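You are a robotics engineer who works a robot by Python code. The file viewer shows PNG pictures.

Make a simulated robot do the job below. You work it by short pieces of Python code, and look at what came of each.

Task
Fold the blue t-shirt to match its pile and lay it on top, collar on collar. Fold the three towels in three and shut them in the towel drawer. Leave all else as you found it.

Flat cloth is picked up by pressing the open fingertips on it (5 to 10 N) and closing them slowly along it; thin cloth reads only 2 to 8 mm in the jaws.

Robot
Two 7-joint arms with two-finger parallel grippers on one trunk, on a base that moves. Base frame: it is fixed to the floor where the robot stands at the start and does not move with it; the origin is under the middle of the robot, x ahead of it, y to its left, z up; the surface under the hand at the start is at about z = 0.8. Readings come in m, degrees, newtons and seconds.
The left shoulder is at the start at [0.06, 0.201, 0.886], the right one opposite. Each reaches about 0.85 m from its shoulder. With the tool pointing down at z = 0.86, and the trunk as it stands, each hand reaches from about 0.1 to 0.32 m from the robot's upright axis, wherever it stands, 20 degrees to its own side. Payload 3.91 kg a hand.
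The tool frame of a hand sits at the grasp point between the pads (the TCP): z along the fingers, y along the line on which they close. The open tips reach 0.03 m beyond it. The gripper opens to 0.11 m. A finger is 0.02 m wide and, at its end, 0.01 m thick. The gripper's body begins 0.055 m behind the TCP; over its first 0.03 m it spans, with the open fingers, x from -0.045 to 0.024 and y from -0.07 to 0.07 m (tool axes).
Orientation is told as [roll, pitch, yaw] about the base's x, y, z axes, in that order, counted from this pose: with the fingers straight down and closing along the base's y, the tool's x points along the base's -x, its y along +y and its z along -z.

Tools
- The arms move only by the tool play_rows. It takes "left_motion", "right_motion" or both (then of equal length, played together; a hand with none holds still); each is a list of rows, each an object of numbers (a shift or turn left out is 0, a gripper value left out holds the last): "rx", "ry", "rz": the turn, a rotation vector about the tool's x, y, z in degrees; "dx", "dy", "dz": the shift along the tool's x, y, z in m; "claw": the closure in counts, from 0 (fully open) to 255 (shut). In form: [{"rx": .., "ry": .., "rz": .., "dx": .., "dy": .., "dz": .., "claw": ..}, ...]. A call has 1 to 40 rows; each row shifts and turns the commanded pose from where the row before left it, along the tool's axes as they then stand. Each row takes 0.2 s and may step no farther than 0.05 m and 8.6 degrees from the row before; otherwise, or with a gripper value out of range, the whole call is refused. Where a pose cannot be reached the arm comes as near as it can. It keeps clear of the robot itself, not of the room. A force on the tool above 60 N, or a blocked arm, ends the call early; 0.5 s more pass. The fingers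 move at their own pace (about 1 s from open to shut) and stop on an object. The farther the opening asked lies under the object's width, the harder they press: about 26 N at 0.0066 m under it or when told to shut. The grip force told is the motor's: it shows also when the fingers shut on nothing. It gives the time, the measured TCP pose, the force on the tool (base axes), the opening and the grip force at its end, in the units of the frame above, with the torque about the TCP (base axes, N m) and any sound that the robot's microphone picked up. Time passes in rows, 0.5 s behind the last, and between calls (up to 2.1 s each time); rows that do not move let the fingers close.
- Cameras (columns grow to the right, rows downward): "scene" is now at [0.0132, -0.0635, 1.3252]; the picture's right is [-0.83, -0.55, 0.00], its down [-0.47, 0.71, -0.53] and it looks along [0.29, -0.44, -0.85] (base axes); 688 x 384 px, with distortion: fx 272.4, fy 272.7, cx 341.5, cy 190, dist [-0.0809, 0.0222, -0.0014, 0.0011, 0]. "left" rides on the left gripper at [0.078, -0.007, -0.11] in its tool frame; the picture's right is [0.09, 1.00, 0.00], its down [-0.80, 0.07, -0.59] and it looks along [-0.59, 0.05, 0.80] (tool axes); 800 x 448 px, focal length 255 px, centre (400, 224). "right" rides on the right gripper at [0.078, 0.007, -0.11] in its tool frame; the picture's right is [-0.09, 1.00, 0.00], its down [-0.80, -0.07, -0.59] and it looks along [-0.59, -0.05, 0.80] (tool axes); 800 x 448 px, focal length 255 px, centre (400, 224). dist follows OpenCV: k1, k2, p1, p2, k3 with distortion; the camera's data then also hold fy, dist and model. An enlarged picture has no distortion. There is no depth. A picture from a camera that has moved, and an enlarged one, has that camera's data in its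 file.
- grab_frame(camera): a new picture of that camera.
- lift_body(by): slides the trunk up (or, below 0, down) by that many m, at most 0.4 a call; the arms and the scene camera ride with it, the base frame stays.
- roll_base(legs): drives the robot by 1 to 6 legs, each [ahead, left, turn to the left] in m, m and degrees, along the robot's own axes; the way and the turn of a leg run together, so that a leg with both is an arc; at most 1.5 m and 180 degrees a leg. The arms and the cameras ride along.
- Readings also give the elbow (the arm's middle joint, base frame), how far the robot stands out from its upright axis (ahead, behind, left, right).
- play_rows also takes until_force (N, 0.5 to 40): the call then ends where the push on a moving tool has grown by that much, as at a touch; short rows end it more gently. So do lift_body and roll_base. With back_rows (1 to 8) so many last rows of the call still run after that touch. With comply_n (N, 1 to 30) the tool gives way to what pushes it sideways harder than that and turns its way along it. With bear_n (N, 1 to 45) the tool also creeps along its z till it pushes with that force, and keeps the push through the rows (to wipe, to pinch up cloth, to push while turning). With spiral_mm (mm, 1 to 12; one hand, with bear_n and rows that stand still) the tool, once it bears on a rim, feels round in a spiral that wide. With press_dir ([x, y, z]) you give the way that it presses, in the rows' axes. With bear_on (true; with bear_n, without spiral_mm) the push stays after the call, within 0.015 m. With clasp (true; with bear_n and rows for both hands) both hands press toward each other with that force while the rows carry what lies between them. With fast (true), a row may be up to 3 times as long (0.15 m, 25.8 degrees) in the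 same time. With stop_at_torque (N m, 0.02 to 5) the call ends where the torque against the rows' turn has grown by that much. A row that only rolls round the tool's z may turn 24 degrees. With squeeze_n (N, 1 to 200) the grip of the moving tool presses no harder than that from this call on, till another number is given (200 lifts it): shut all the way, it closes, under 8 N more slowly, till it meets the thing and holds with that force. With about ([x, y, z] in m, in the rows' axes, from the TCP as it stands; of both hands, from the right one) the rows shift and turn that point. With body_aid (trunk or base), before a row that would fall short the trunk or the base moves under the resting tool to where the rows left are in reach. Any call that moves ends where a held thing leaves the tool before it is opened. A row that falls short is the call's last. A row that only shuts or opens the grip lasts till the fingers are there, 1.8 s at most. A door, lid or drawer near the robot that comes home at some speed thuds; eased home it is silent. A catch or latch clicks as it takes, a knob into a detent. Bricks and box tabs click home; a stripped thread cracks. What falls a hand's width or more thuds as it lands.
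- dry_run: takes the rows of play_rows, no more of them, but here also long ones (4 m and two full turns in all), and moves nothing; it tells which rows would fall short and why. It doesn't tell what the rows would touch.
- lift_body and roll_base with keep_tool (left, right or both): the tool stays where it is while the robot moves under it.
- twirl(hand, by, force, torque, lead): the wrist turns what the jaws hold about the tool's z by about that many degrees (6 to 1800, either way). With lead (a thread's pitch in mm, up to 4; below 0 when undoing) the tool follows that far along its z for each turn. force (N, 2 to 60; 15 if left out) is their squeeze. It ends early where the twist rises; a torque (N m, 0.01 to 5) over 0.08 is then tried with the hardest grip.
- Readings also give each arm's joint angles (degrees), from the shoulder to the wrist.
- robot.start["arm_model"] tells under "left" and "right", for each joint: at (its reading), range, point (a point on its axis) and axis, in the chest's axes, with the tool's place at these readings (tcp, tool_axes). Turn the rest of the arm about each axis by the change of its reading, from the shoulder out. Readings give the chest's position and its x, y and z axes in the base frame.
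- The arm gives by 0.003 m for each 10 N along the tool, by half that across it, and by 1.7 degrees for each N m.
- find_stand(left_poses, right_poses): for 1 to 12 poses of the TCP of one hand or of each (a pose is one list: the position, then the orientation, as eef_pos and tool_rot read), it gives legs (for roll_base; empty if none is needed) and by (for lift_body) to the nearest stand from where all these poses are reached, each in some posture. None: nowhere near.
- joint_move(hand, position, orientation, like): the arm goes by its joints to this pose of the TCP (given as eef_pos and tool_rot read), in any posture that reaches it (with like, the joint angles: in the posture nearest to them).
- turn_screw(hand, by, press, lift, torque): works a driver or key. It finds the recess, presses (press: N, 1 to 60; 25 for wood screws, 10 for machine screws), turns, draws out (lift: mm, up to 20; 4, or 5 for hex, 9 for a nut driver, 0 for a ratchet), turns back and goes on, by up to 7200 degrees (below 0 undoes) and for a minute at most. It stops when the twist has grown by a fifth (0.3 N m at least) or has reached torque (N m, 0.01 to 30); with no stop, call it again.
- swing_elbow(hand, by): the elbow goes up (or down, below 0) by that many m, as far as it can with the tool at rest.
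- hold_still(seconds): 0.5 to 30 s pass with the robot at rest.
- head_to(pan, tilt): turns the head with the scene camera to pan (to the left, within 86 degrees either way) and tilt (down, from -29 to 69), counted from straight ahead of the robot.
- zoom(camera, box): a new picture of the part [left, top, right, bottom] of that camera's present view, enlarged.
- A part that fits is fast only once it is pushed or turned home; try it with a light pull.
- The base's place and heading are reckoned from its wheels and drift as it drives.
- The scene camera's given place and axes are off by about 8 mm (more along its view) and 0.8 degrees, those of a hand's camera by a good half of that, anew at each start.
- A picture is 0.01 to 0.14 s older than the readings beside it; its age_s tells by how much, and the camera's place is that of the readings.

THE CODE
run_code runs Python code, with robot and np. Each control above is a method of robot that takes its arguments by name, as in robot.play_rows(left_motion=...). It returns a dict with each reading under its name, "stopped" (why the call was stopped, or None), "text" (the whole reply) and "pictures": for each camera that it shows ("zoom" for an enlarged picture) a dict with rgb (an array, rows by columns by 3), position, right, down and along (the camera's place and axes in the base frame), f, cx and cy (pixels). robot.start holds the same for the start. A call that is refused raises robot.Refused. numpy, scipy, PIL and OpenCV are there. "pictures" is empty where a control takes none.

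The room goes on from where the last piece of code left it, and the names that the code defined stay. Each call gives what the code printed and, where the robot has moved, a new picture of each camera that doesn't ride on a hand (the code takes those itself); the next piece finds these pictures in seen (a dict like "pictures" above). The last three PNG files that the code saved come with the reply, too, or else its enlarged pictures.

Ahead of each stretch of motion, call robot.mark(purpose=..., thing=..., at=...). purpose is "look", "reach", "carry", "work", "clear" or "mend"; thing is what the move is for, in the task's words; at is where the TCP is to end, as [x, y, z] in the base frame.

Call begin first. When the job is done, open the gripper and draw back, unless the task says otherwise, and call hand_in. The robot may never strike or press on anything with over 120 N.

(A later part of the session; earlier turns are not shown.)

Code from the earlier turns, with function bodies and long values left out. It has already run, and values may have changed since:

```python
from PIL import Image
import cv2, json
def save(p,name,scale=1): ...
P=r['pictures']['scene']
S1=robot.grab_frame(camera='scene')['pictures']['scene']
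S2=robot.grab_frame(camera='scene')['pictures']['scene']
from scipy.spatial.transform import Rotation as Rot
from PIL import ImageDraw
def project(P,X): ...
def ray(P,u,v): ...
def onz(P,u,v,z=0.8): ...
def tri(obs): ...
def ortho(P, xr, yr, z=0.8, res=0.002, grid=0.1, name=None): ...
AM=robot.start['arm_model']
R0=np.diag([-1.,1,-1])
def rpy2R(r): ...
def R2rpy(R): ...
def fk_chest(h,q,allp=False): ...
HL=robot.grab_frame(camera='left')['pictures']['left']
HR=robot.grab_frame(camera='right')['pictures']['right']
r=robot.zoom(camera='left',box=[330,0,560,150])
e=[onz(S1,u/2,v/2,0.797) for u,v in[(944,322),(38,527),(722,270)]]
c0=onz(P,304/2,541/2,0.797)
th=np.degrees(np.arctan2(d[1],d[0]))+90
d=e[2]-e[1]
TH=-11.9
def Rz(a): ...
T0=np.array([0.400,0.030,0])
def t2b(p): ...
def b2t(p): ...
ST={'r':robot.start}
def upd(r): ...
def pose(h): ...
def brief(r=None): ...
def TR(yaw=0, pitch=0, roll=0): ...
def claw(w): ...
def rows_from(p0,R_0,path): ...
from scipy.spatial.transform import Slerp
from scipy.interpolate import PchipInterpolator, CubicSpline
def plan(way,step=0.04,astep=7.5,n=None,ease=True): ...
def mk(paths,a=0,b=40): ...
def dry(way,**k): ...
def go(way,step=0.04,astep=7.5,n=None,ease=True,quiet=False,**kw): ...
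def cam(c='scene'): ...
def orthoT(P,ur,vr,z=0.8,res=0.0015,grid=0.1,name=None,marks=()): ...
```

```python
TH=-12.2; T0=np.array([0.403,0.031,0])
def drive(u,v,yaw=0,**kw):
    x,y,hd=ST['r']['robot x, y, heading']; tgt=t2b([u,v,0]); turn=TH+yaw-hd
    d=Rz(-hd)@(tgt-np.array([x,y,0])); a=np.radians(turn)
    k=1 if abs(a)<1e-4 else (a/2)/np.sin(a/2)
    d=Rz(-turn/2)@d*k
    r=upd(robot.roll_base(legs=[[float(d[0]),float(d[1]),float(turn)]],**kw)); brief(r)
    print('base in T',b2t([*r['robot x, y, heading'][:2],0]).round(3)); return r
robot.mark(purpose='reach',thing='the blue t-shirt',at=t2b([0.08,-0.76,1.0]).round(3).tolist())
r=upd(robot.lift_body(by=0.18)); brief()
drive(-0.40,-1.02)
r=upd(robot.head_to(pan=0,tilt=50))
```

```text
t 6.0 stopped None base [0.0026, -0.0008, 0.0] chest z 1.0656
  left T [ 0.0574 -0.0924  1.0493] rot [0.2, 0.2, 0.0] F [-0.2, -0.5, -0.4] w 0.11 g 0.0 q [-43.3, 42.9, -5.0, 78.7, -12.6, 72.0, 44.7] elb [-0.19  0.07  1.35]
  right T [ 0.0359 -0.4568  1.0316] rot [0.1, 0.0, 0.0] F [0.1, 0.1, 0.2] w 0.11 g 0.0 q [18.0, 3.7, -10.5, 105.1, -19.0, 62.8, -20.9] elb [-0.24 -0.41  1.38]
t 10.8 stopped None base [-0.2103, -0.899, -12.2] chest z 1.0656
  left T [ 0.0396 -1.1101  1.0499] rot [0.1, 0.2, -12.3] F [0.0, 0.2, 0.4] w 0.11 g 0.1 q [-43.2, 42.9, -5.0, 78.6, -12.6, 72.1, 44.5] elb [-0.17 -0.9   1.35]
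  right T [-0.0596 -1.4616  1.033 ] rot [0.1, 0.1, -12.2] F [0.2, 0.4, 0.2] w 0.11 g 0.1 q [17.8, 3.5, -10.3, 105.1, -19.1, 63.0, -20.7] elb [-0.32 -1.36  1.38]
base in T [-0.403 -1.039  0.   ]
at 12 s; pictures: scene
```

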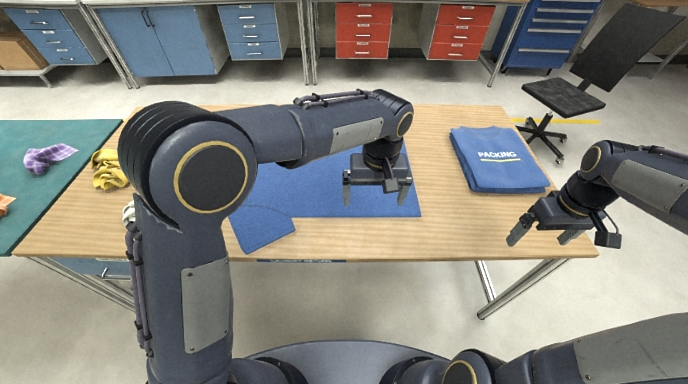

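```python
S3=cam(); print(b2t(S3['position']))
orthoT(S3,(-0.1,0.9),(-1.9,-0.4),res=0.0013,name='o1.png')
Zp2=robot.zoom(camera='scene',box=[430,115,580,199])['pictures']['zoom']; save(Zp2,'z1.png',2)
Zl=robot.zoom(camera='scene',box=[215,195,365,279])['pictures']['zoom']; save(Zl,'z2.png',1.5)
```

```text
[-0.34458663 -1.04103044  1.5164    ]
at 12 s; pictures: o1.png, z1.png, z2.png
```

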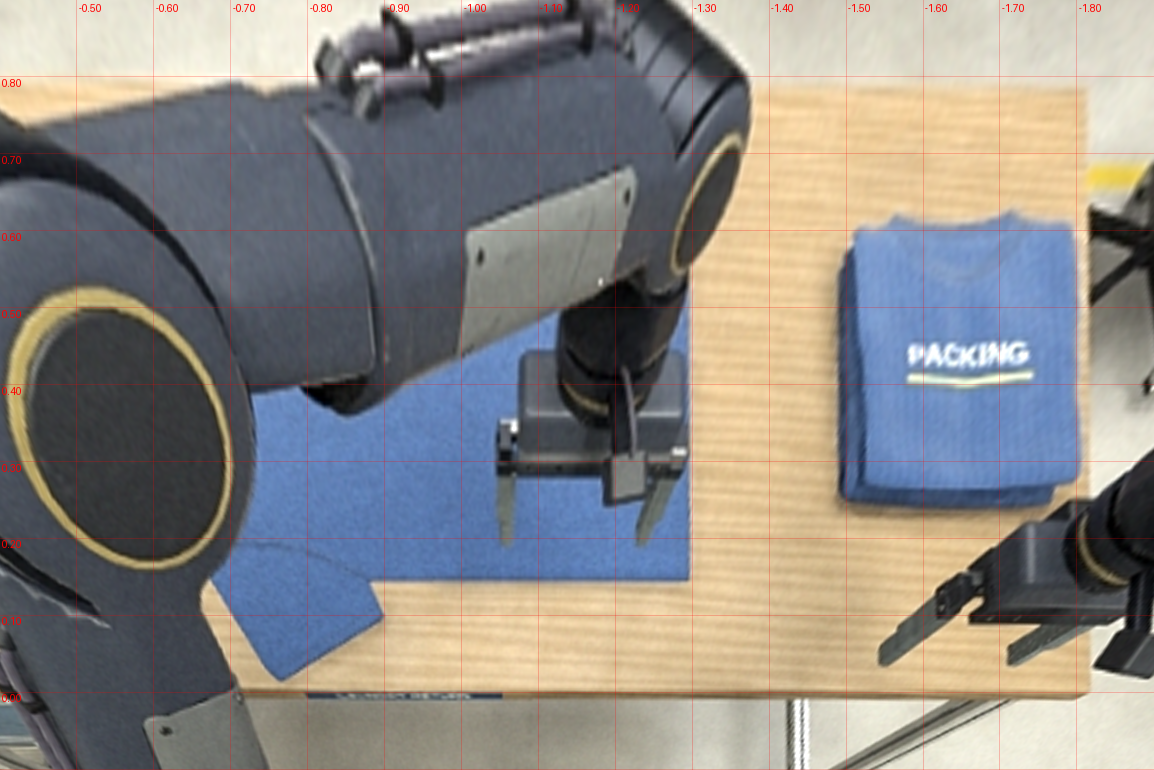

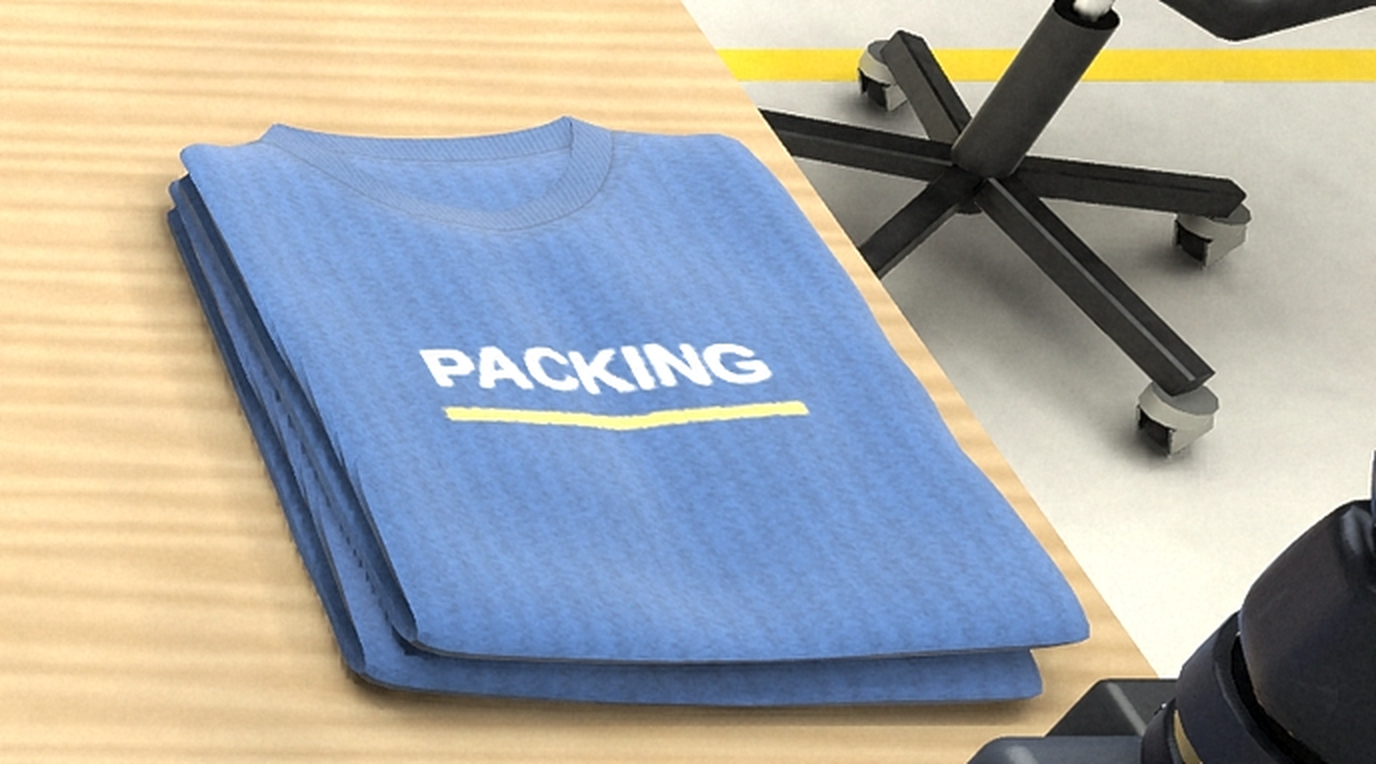

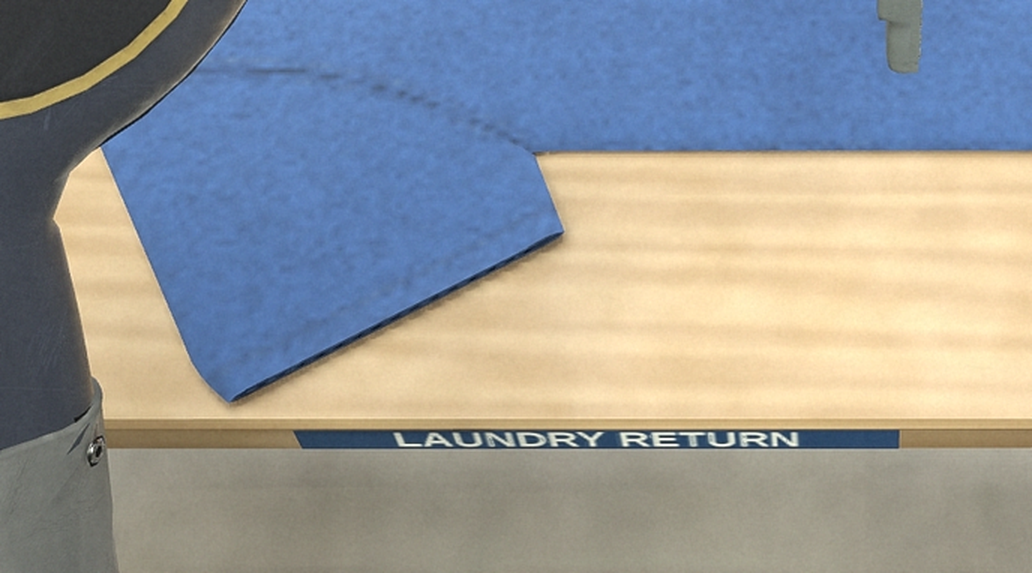

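```python
way={'left':[(t2b([0.045,-0.792,0.875]),TR(32,18),0.055)],'right':[(t2b([0.160,-1.258,0.875]),TR(0,18),0.055)]}
dry(way)
robot.mark(purpose='reach',thing='the blue t-shirt (near sleeve and hem corner)',at=t2b([0.045,-0.792,0.83]).round(3).tolist())
go(way)
S4=cam(); HL=cam('left'); HR=cam('right')
orthoT(S4,(-0.1,0.9),(-1.6,-0.4),res=0.0012,name='o1.png')
a=orthoT(HL,(-0.05,0.2),(-0.95,-0.65),res=0.0005,grid=0.05); b=orthoT(HR,(0.05,0.3),(-1.4,-1.1),res=0.0005,grid=0.05)
def side(*ims,name='m.png'):
    ims=[i if isinstance(i,Image.Image) else Image.fromarray(np.asarray(i['rgb']).astype(np.uint8)) for i in ims]
    W=sum(i.width for i in ims); H=max(i.height for i in ims); M=Image.new('RGB',(W,H)); x=0
    for i in ims: M.paste(i,(x,0)); x+=i.width
    M.save(name)
side(a,b,name='m.png'); side(HL,HR,name='h.png')
```

```text
rows 11 every row is in reach
t 15.3 stopped None base [-0.2103, -0.8989, -12.2] chest z 1.0656
  left T [ 0.0448 -0.7906  0.8747] rot [-0.1, -17.8, 19.6] F [-0.8, 0.2, -0.4] w 0.0546 g 0.2 q [-26.8, 38.1, -35.9, 119.2, -32.7, 13.6, 60.3] elb [-0.15 -0.84  1.35]
  right T [ 0.159  -1.2564  0.8759] rot [0.1, -18.0, -12.2] F [-0.3, -0.2, 0.2] w 0.0547 g 0.0 q [-6.0, 43.5, -10.6, 96.1, -28.5, 24.5, 20.5] elb [-0.11 -1.3   1.3 ]
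  >> left joints allow a turn about the tool's z of: [270.0, -200.0] | right joints allow a turn about the tool's z of: [220.0, -220.0]
at 15 s; pictures: scene, o1.png, m.png, h.png
```

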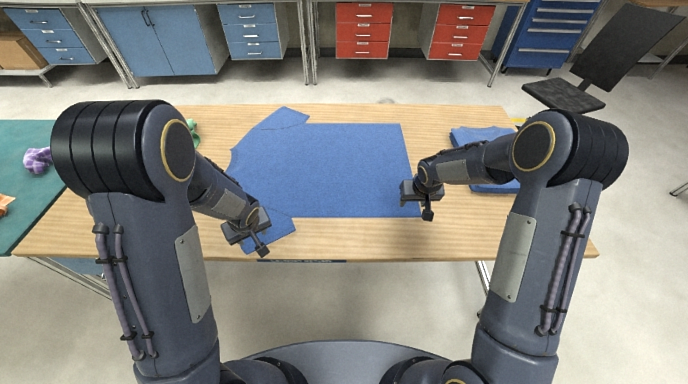

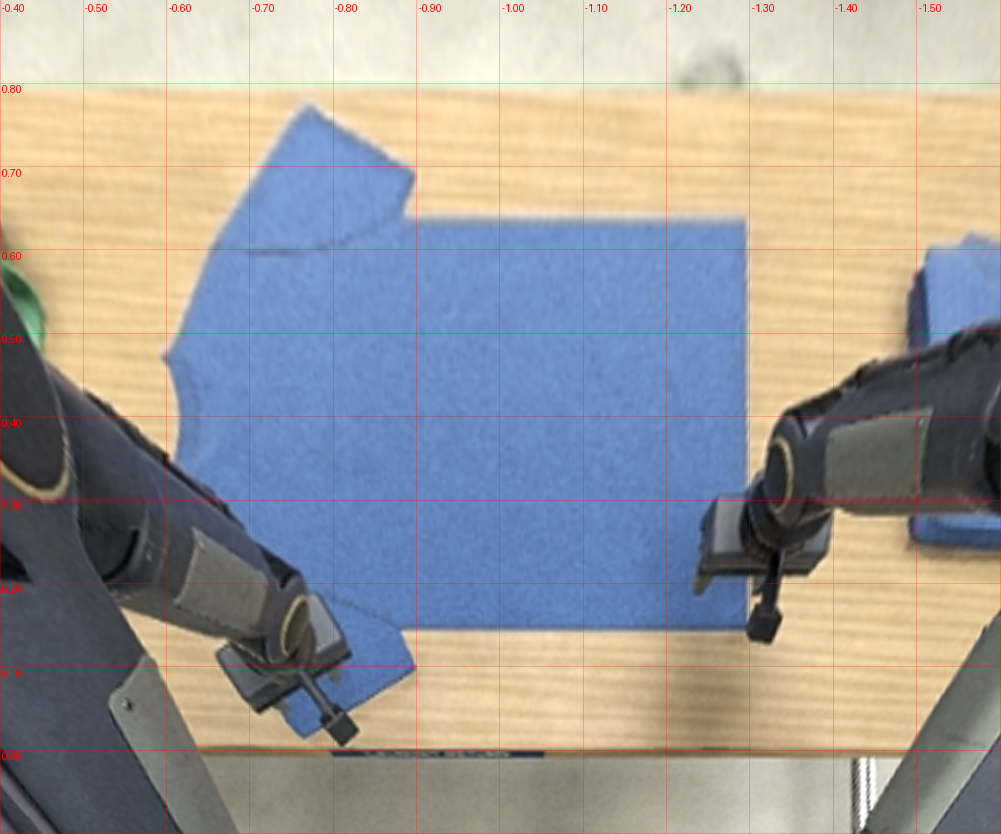

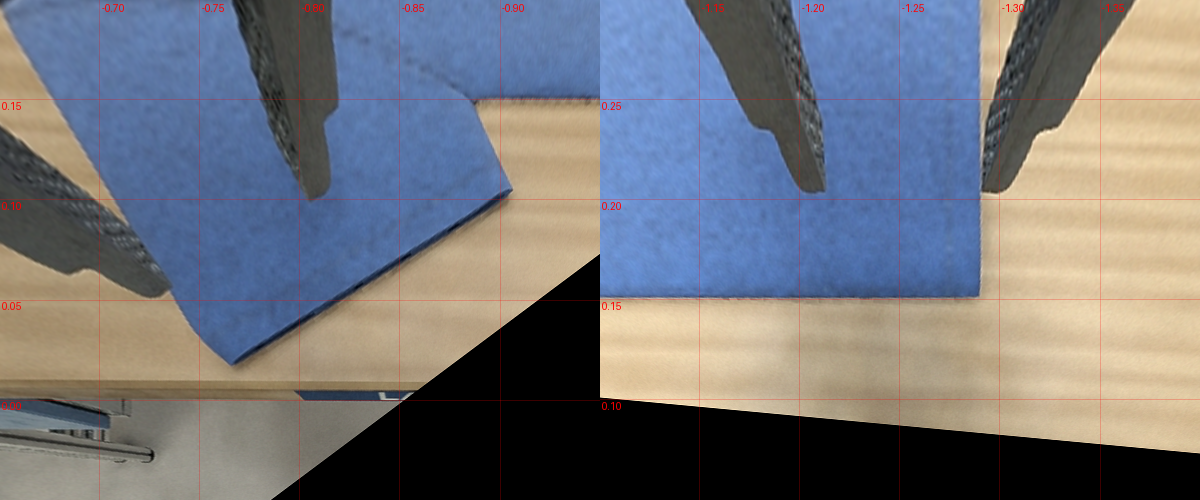

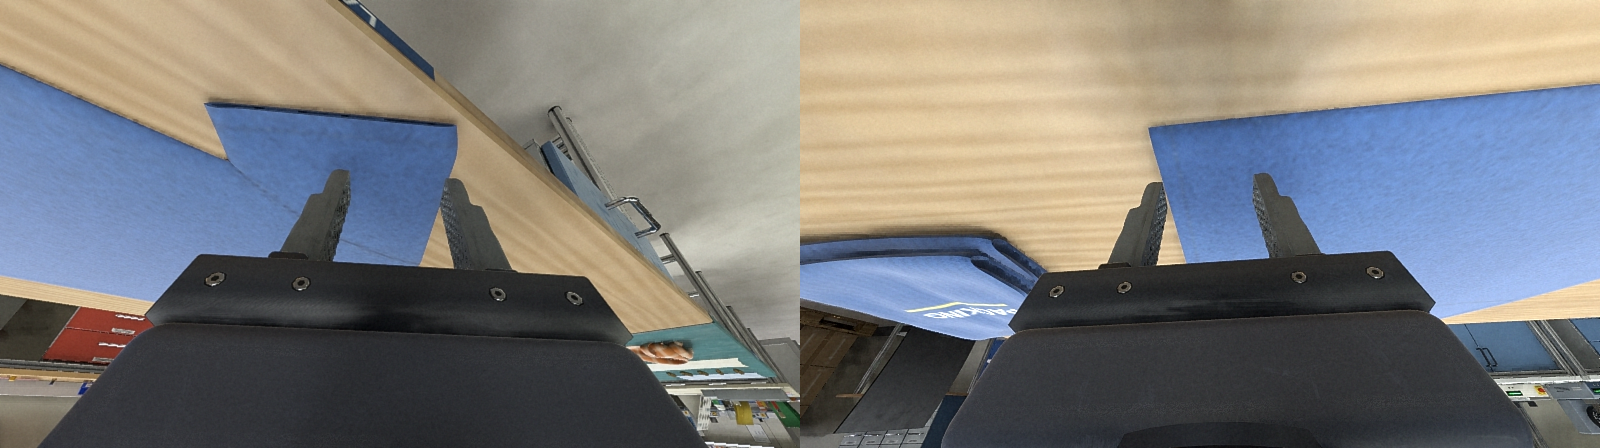

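```python
def down_in_tool(h):
    return (pose(h)[1].T@np.array([0,0,-1.])).round(4).tolist()
go({'left':[(t2b([0.053,-0.7925,0.847]),TR(32,18),None)],'right':[(t2b([0.166,-1.250,0.847]),TR(0,18),None)]},quiet=True)
print(down_in_tool('left'),down_in_tool('right'))
r=upd(robot.play_rows(left_motion=[{}]*6,right_motion=[{}]*6,bear_n=7,press_dir=down_in_tool('left'))); brief()
HL=cam('left'); HR=cam('right'); side(HL,HR,name='h.png')
```

```text
[0.3107, 0.005, 0.9505] [0.309, -0.0017, 0.9511]
t 17.6 stopped None base [-0.2103, -0.8989, -12.2] chest z 1.0658
  left T [ 0.0521 -0.7925  0.8338] rot [-0.3, -18.2, 20.1] F [0.4, -0.5, 0.6] w 0.0546 g 0.2 q [-25.2, 47.0, -36.7, 117.4, -31.3, 6.5, 62.4] elb [-0.12 -0.86  1.32]
  right T [ 0.1659 -1.2506  0.8337] rot [0.0, -18.1, -12.2] F [-1.4, 0.0, 7.3] w 0.0547 g 0.2 q [-5.9, 50.1, -12.4, 94.2, -29.0, 19.5, 22.2] elb [-0.08 -1.29  1.28]
  >> left joints allow a turn about the tool's z of: [270.0, -210.0] | right joints allow a turn about the tool's z of: [220.0, -220.0]
at 18 s; pictures: scene, h.png
```

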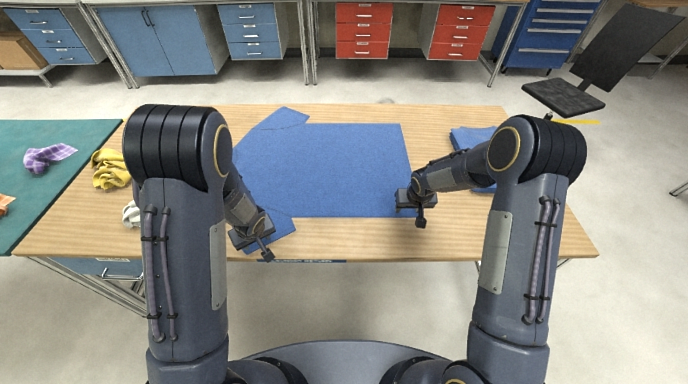

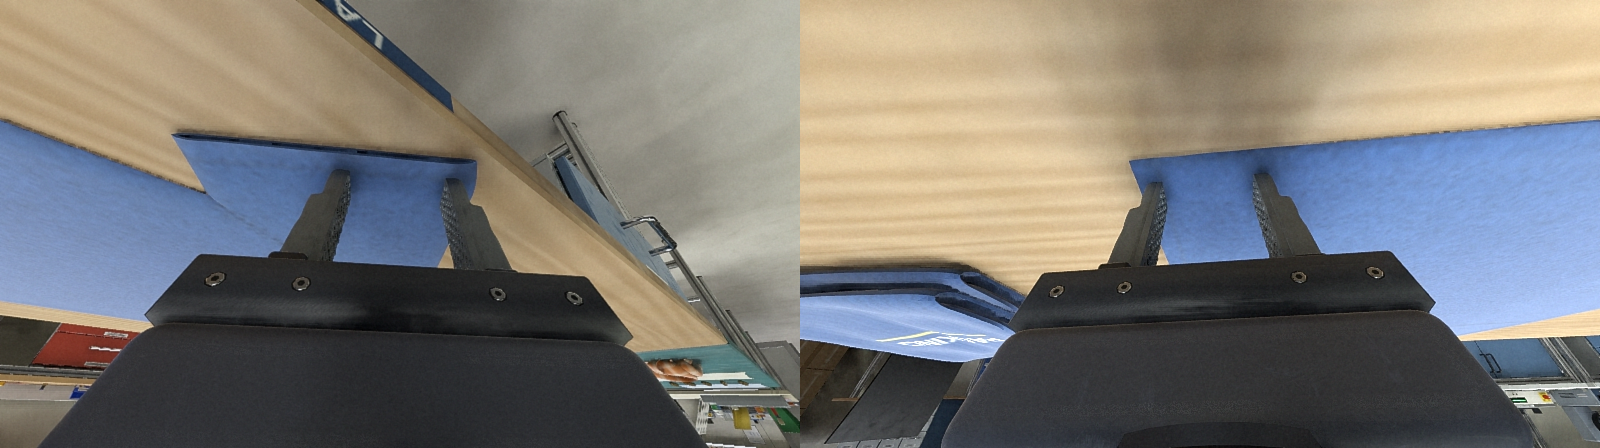

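```python
r=upd(robot.play_rows(left_motion=[{}]*4,bear_n=7,press_dir=down_in_tool('left'))); brief()
def close_rows(w0,n=7,dy=0.0,wend=0.016):
    rows=[]
    for w in np.linspace(w0,wend,n+1)[1:]: rows.append({'claw':claw(w),'dy':dy/n})
    rows+= [{'claw':255},{'claw':255}]
    return rows
if r['left_contact_force'][2]>4 and r['right_contact_force'][2]>4:
    r=upd(robot.play_rows(left_motion=close_rows(0.055),right_motion=close_rows(0.055,dy=0.015))); brief()
HL=cam('left'); HR=cam('right'); side(HL,HR,name='h.png')
def zoomtips(name='t.png',hs=('left','right'),box=(270,90,530,300)):
    side(*[robot.zoom(camera=h,box=list(box))['pictures']['zoom'] for h in hs],name=name)
zoomtips()
```

```text
t 19.3 stopped None base [-0.2103, -0.8989, -12.2] chest z 1.0657
  left T [ 0.0523 -0.7924  0.8332] rot [-0.2, -18.2, 20.1] F [-0.2, 0.3, 7.4] w 0.0546 g 0.0 q [-25.3, 47.2, -36.7, 117.3, -31.2, 6.4, 62.4] elb [-0.12 -0.86  1.32]
  right T [ 0.1659 -1.2506  0.8337] rot [0.0, -18.1, -12.2] F [-1.3, -0.1, 7.3] w 0.0547 g 0.1 q [-6.0, 50.2, -12.4, 94.1, -28.9, 19.6, 22.2] elb [-0.08 -1.29  1.28]
  >> left joints allow a turn about the tool's z of: [270.0, -210.0]
t 26.4 stopped None base [-0.2103, -0.8989, -12.2] chest z 1.0657
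  left T [ 0.053  -0.793   0.8333] rot [-0.5, -18.3, 20.0] F [1.2, -1.2, 6.8] w 0.0068 g 6.1 q [-25.2, 47.1, -36.7, 117.4, -31.3, 6.1, 62.3] elb [-0.12 -0.86  1.32]
  right T [ 0.1665 -1.2358  0.8338] rot [-0.2, -18.2, -12.1] F [0.5, 0.2, 6.3] w 0.0054 g 4.5 q [-8.7, 50.9, -13.6, 94.2, -28.8, 19.3, 24.2] elb [-0.08 -1.28  1.28]
  >> left joints allow a turn about the tool's z of: [270.0, -210.0] | right joints allow a turn about the tool's z of: [220.0, -220.0]
at 26 s; pictures: scene, h.png, t.png
```

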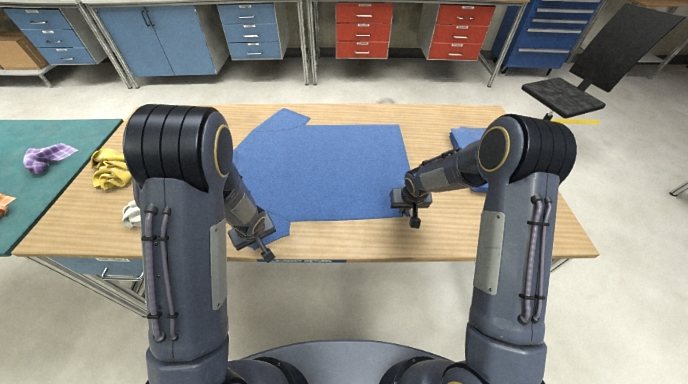

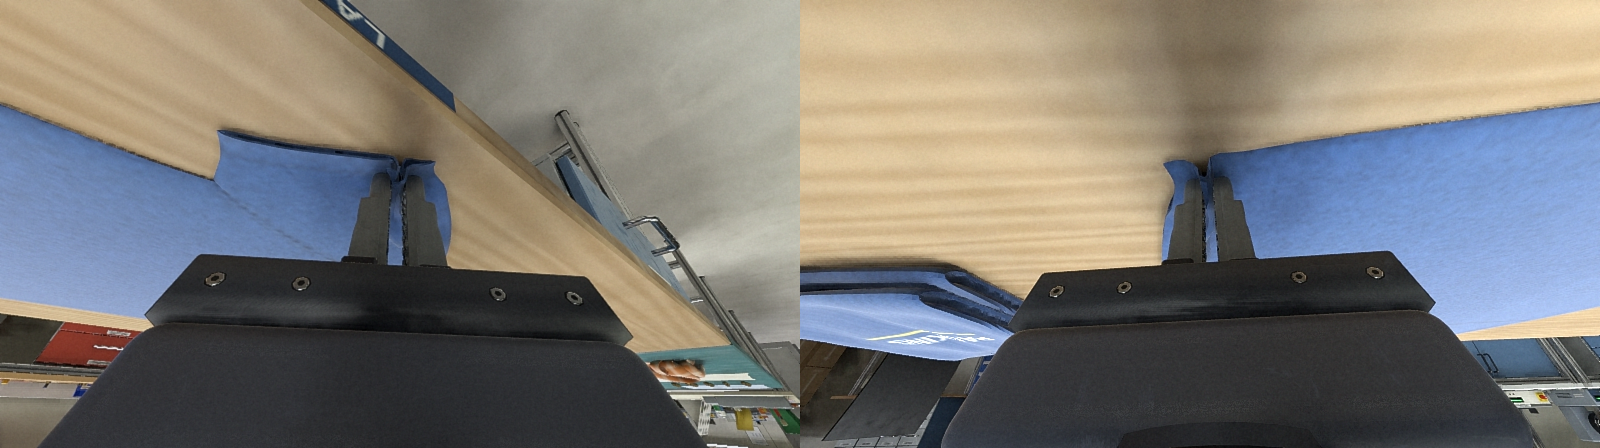

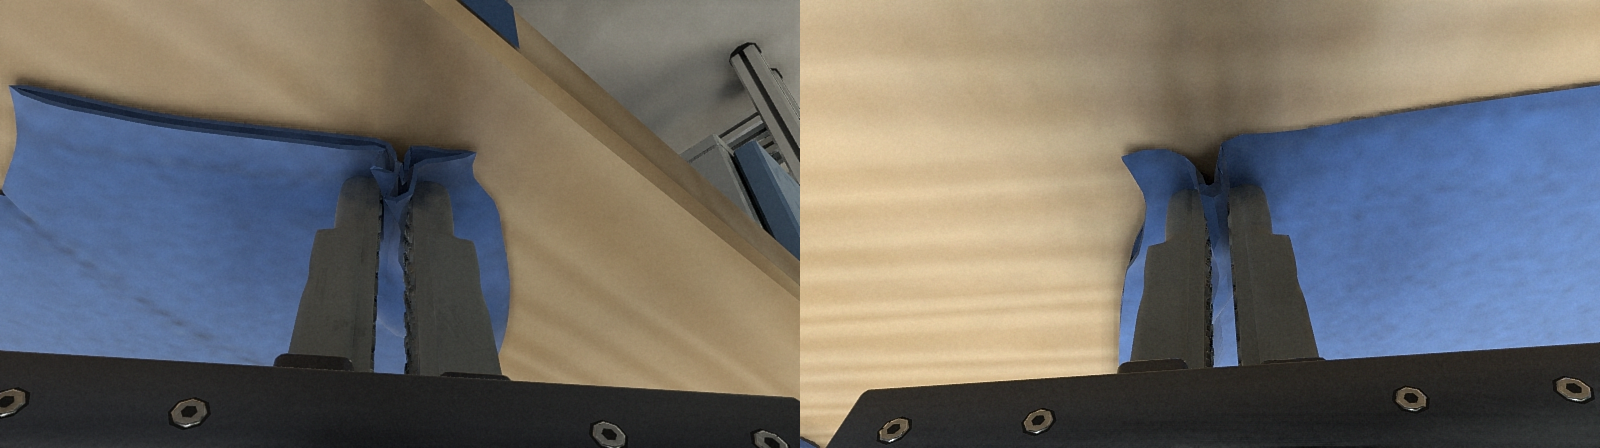

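```python
S=cam(); orthoT(S,(-0.1,0.9),(-1.6,-0.4),res=0.0012,name='o0.png')
way={'left':[(t2b([0.035,-0.793,0.855]),TR(32,18),None),(t2b([-0.115,-0.793,0.885]),TR(32,10),None)],
     'right':[(t2b([0.148,-1.236,0.852]),TR(0,18),None),(t2b([-0.008,-1.236,0.868]),TR(0,10),None)]}
dry(way,step=0.02)
robot.mark(purpose='work',thing='the blue t-shirt (draw it near and fold the near side in)',at=t2b([-0.115,-0.793,0.885]).round(3).tolist())
go(way,step=0.02)
S=cam(); orthoT(S,(-0.2,0.8),(-1.6,-0.4),res=0.0012,name='o1.png')
HL=cam('left'); HR=cam('right'); side(HL,HR,name='h.png')
```

```text
rows 11 every row is in reach
t 29.1 stopped None base [-0.2103, -0.8989, -12.2] chest z 1.0656
  left T [-0.115  -0.7938  0.8827] rot [0.5, -10.0, 19.8] F [-0.1, -0.7, -0.4] w 0.0065 g 4.9 q [-41.3, 25.6, -51.5, 145.0, -35.4, 8.5, 59.9] elb [-0.23 -0.82  1.38]
  right T [-0.0088 -1.2359  0.8653] rot [0.2, -10.1, -12.1] F [0.2, 0.2, 0.0] w 0.0053 g 3.9 q [-20.3, 33.4, -22.9, 126.3, -31.3, 14.5, 29.9] elb [-0.17 -1.28  1.35]
  >> left joints allow a turn about the tool's z of: [270.0, -220.0] | right joints allow a turn about the tool's z of: [240.0, -240.0]
at 30 s; pictures: scene, o0.png, o1.png, h.png
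```

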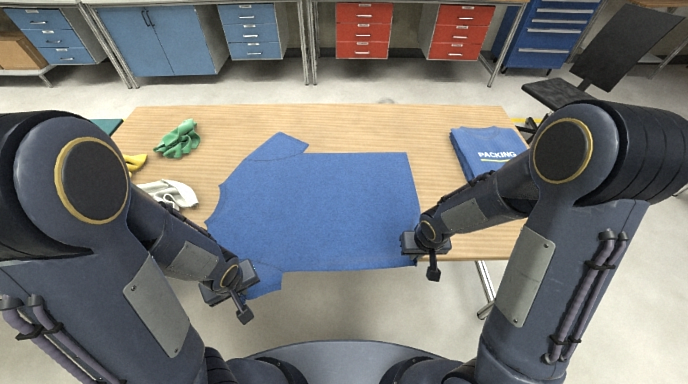

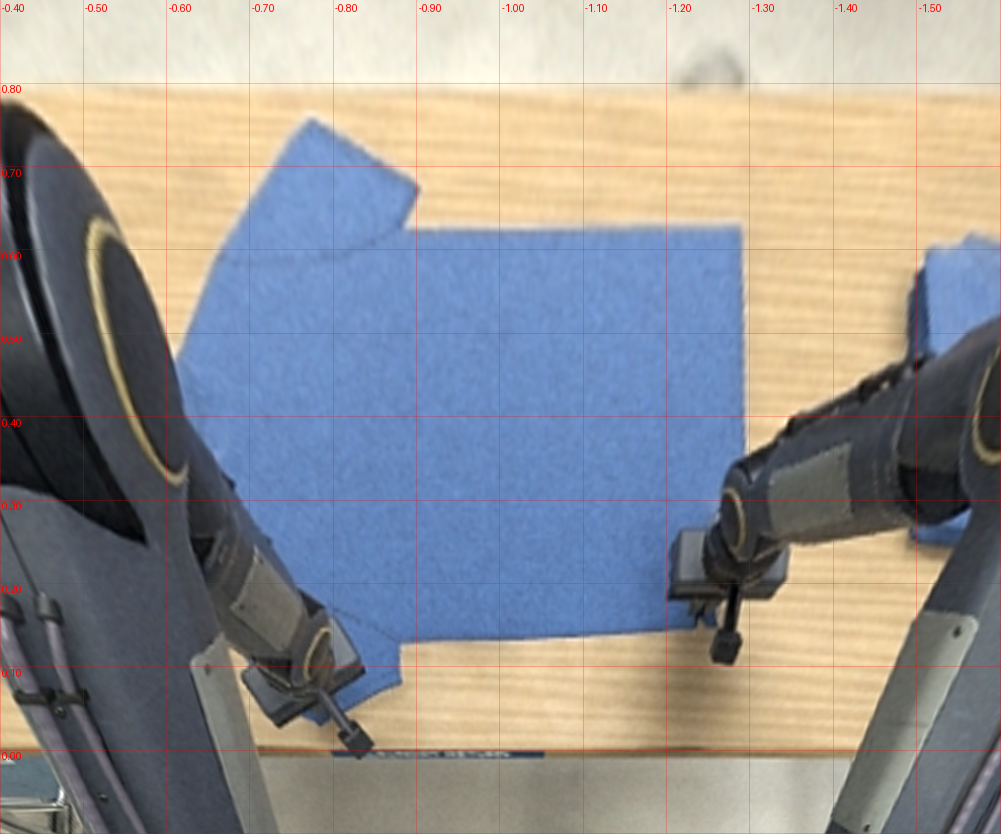

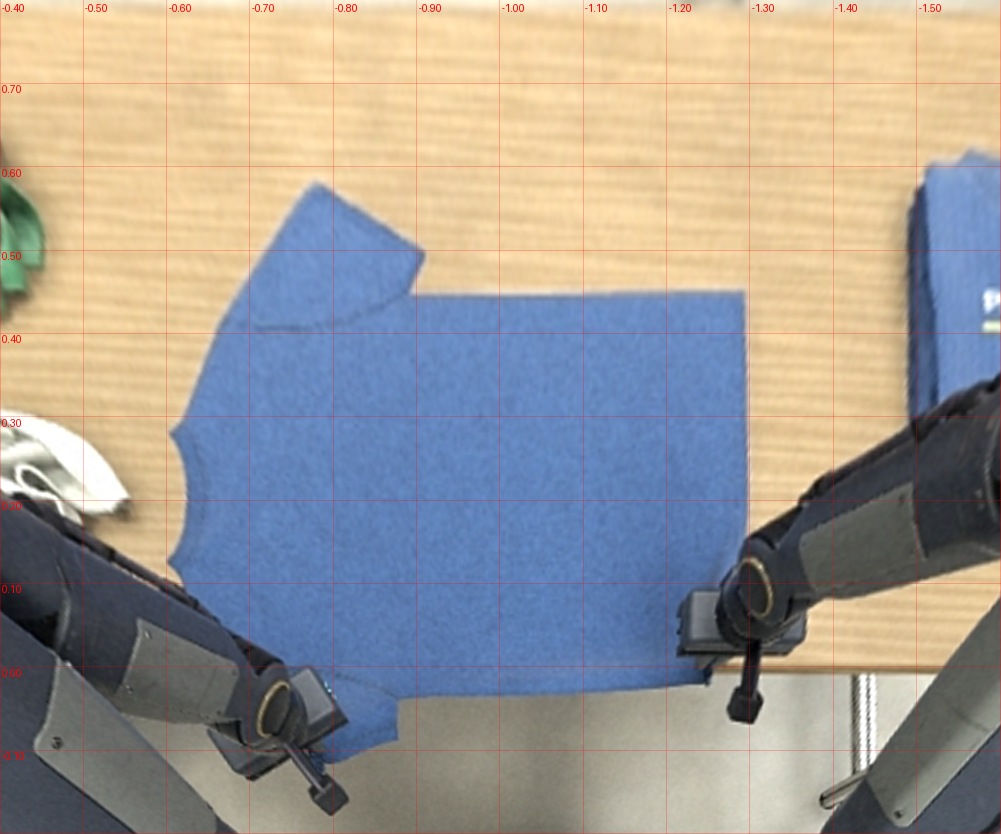

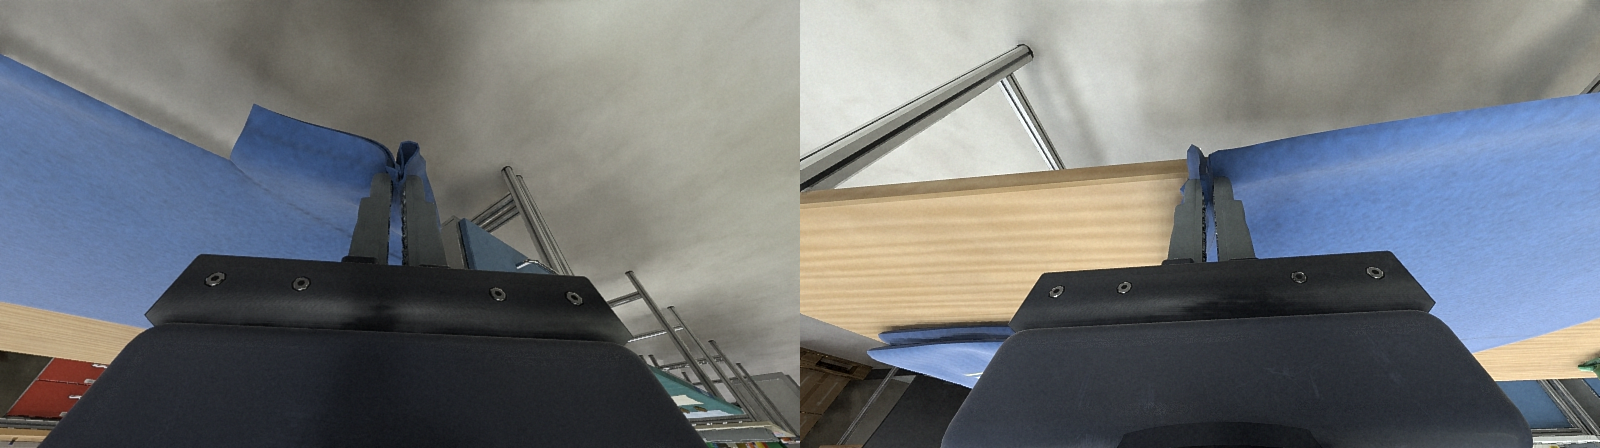

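```python
print([b2t(onz(S,341,342,z)).round(3) for z in (0.84,0.88,0.915)])
def tcp_for_tip(tipT,R,back=0.025): return t2b(tipT)-R[:,2]*back
def arcpt(uf,rad,ang,v,z0=0.808,k=0.9,sgn=1):
    a=np.radians(ang); return [uf-sgn*rad*np.cos(a),v,z0+k*rad*np.sin(a)]
L=[];Rr=[]
for ang,yaw,p in[(45,25,5),(70,15,0),(95,5,-8)]:
    R=TR(yaw,p); L.append((tcp_for_tip(arcpt(0.075,0.203,ang,-0.795),R),R,None))
    R=TR(0,p); Rr.append((tcp_for_tip(arcpt(0.075,0.092,ang,-1.238),R),R,None))
way={'left':L,'right':Rr}; dry(way,step=0.025)
go(way,step=0.025)
drive(-0.235,-1.039,keep_tool='both')
S=cam(); orthoT(S,(-0.2,0.8),(-1.6,-0.4),res=0.0012,name='o1.png')
HL=cam('left'); HR=cam('right'); side(HL,HR,name='h.png')
```

```text
[array([-0.223, -1.038,  0.84 ]), array([-0.23 , -1.038,  0.88 ]), array([-0.236, -1.038,  0.915])]
rows 13 every row is in reach
t 33.0 stopped None base [-0.2103, -0.8989, -12.2] chest z 1.0656
  left T [ 0.0964 -0.7948  1.0148] rot [-0.1, 8.2, -7.2] F [-0.2, -0.2, -0.2] w 0.0063 g 4.5 q [-20.4, 34.6, -29.8, 82.3, -3.5, 73.2, 2.0] elb [-0.16 -0.81  1.35]
  right T [ 0.0867 -1.2381  0.9143] rot [-0.1, 8.4, -12.2] F [-0.1, 0.6, 0.2] w 0.0053 g 3.6 q [-9.0, 41.4, -9.2, 90.5, -16.0, 58.8, 12.6] elb [-0.12 -1.29  1.32]
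  >> left joints allow a turn about the tool's z of: [190.0, -210.0] | right joints allow a turn about the tool's z of: [210.0, -210.0]
t 37.1 stopped None base [-0.0397, -0.9369, -12.7] chest z 1.0656
  left T [ 0.1018 -0.795   1.0156] rot [-0.1, 8.0, -7.2] F [0.0, -0.5, -0.7] w 0.0063 g 4.2 q [-31.5, 7.4, -32.5, 117.8, -16.8, 64.8, 14.0] elb [-0.13 -0.75  1.39]
  right T [ 0.0916 -1.2388  0.915 ] rot [-0.2, 8.3, -12.4] F [0.2, 0.7, 0.1] w 0.0053 g 3.8 q [-15.3, 22.3, -12.5, 126.7, -21.7, 43.5, 22.1] elb [-0.04 -1.32  1.37]
base in T [-0.228 -1.04   0.   ]
at 38 s; pictures: scene, o1.png, h.png
```

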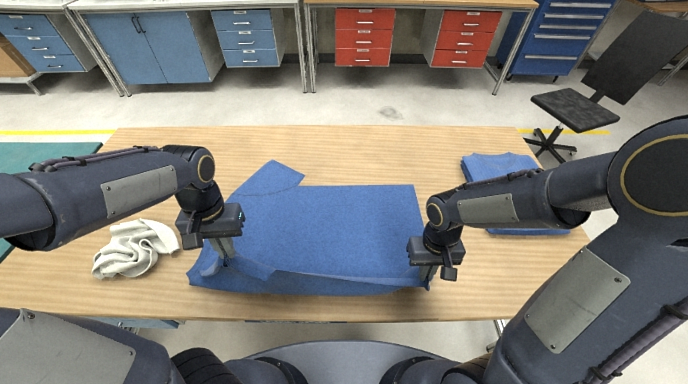

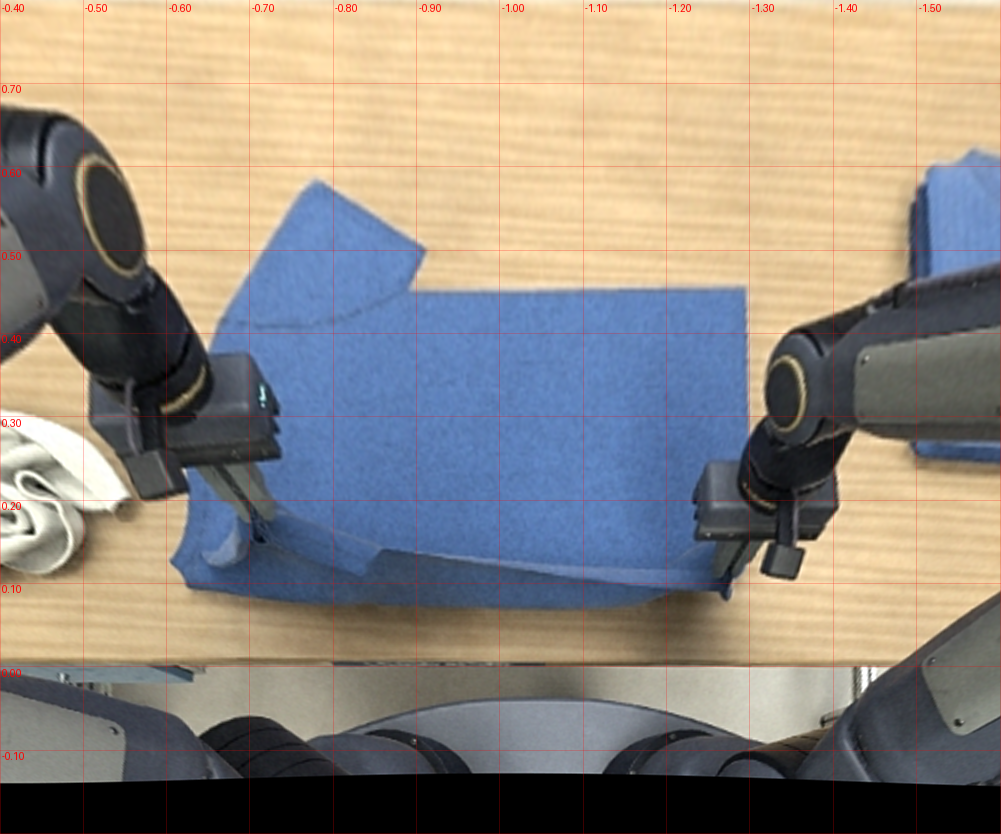

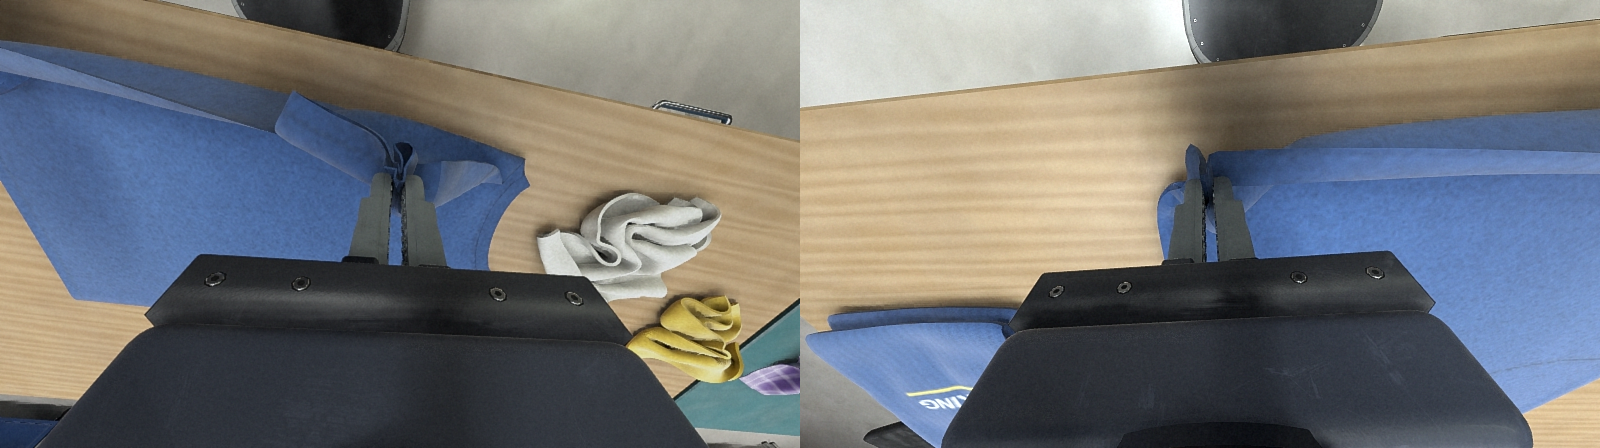

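```python
L=[];Rr=[]
for ang,yaw,p,pr in[(120,-3,-20,-25),(145,-10,-32,-42),(168,-15,-42,-55)]:
    R=TR(yaw,p); L.append((tcp_for_tip(arcpt(0.072,0.198,ang,-0.793,z0=0.812,k=0.8),R),R,None))
    R=TR(0,pr); Rr.append((tcp_for_tip(arcpt(0.072,0.086,ang,-1.240,z0=0.815,k=0.8),R),R,None))
way={'left':L,'right':Rr}; dry(way,step=0.025,astep=5)
robot.mark(purpose='work',thing='the blue t-shirt (fold the near side in)',at=L[-1][0].round(3).tolist())
go(way,step=0.025,astep=5)
S=cam(); orthoT(S,(-0.1,0.7),(-1.5,-0.5),res=0.001,name='o1.png')
HL=cam('left'); HR=cam('right'); side(HL,HR,name='h.png')
```

```text
rows 12 every row is in reach
t 40.9 stopped None base [-0.0398, -0.9368, -12.7] chest z 1.0656
  left T [ 0.2816 -0.7978  0.8635] rot [0.0, 41.9, -27.5] F [0.0, -0.6, 0.0] w 0.0061 g 4.6 q [-7.9, 70.4, -24.0, 53.9, -8.5, 97.4, -14.5] elb [ 0.15 -0.84  1.19]
  right T [ 0.1769 -1.2399  0.8438] rot [0.3, 55.0, -11.8] F [-0.1, 1.7, 0.8] w 0.0054 g 3.7 q [-1.9, 66.1, -9.2, 73.6, -8.5, 95.5, 7.3] elb [ 0.14 -1.28  1.2 ]
  >> left joints allow a turn about the tool's z of: [170.0, -210.0] | right joints allow a turn about the tool's z of: [210.0, -210.0]
at 41 s; pictures: scene, o1.png, h.png
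```

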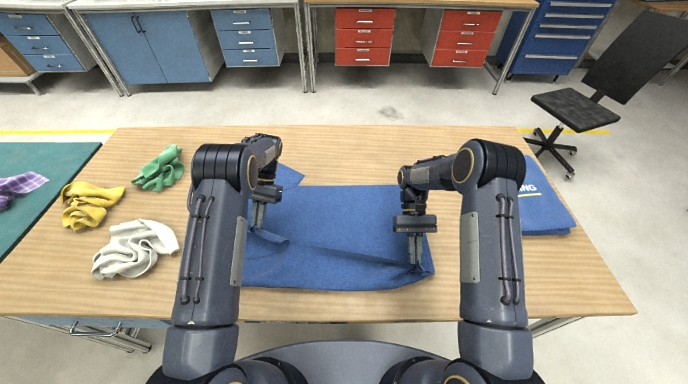

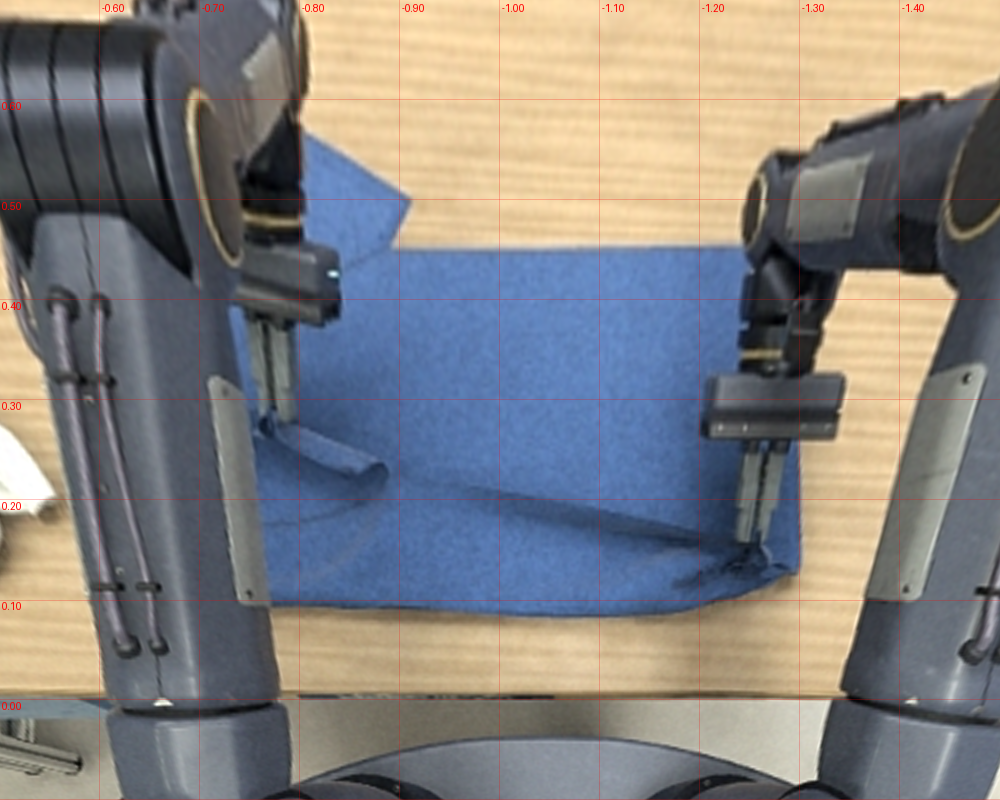

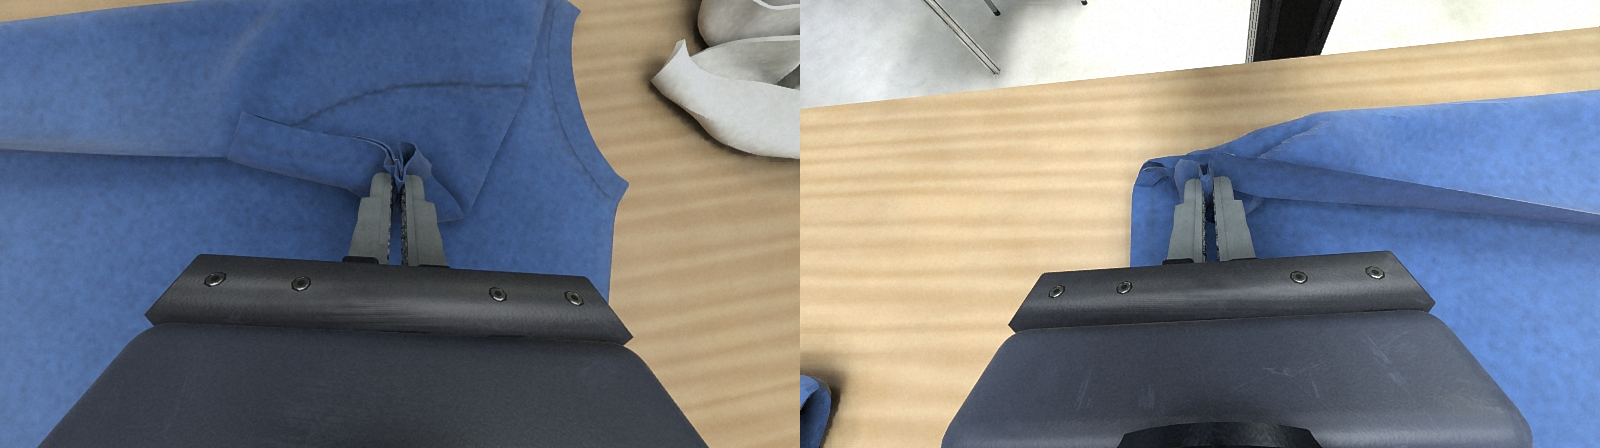

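```python
z1=robot.zoom(camera='scene',box=[360,225,460,300])['pictures']['zoom']
z2=robot.zoom(camera='right',box=[300,80,560,260])['pictures']['zoom']
z3=robot.zoom(camera='scene',box=[230,205,330,295])['pictures']['zoom']
save(z1,'z1.png',1.6); save(z2,'z2.png',1.5); 
side(orthoT(HL,(0.0,0.35),(-0.95,-0.55),z=0.806,res=0.0006,grid=0.05),orthoT(HR,(0.0,0.35),(-1.4,-1.0),z=0.806,res=0.0006,grid=0.05),name='m.png')
```

```text
at 41 s; pictures: z1.png, z2.png, m.png
```

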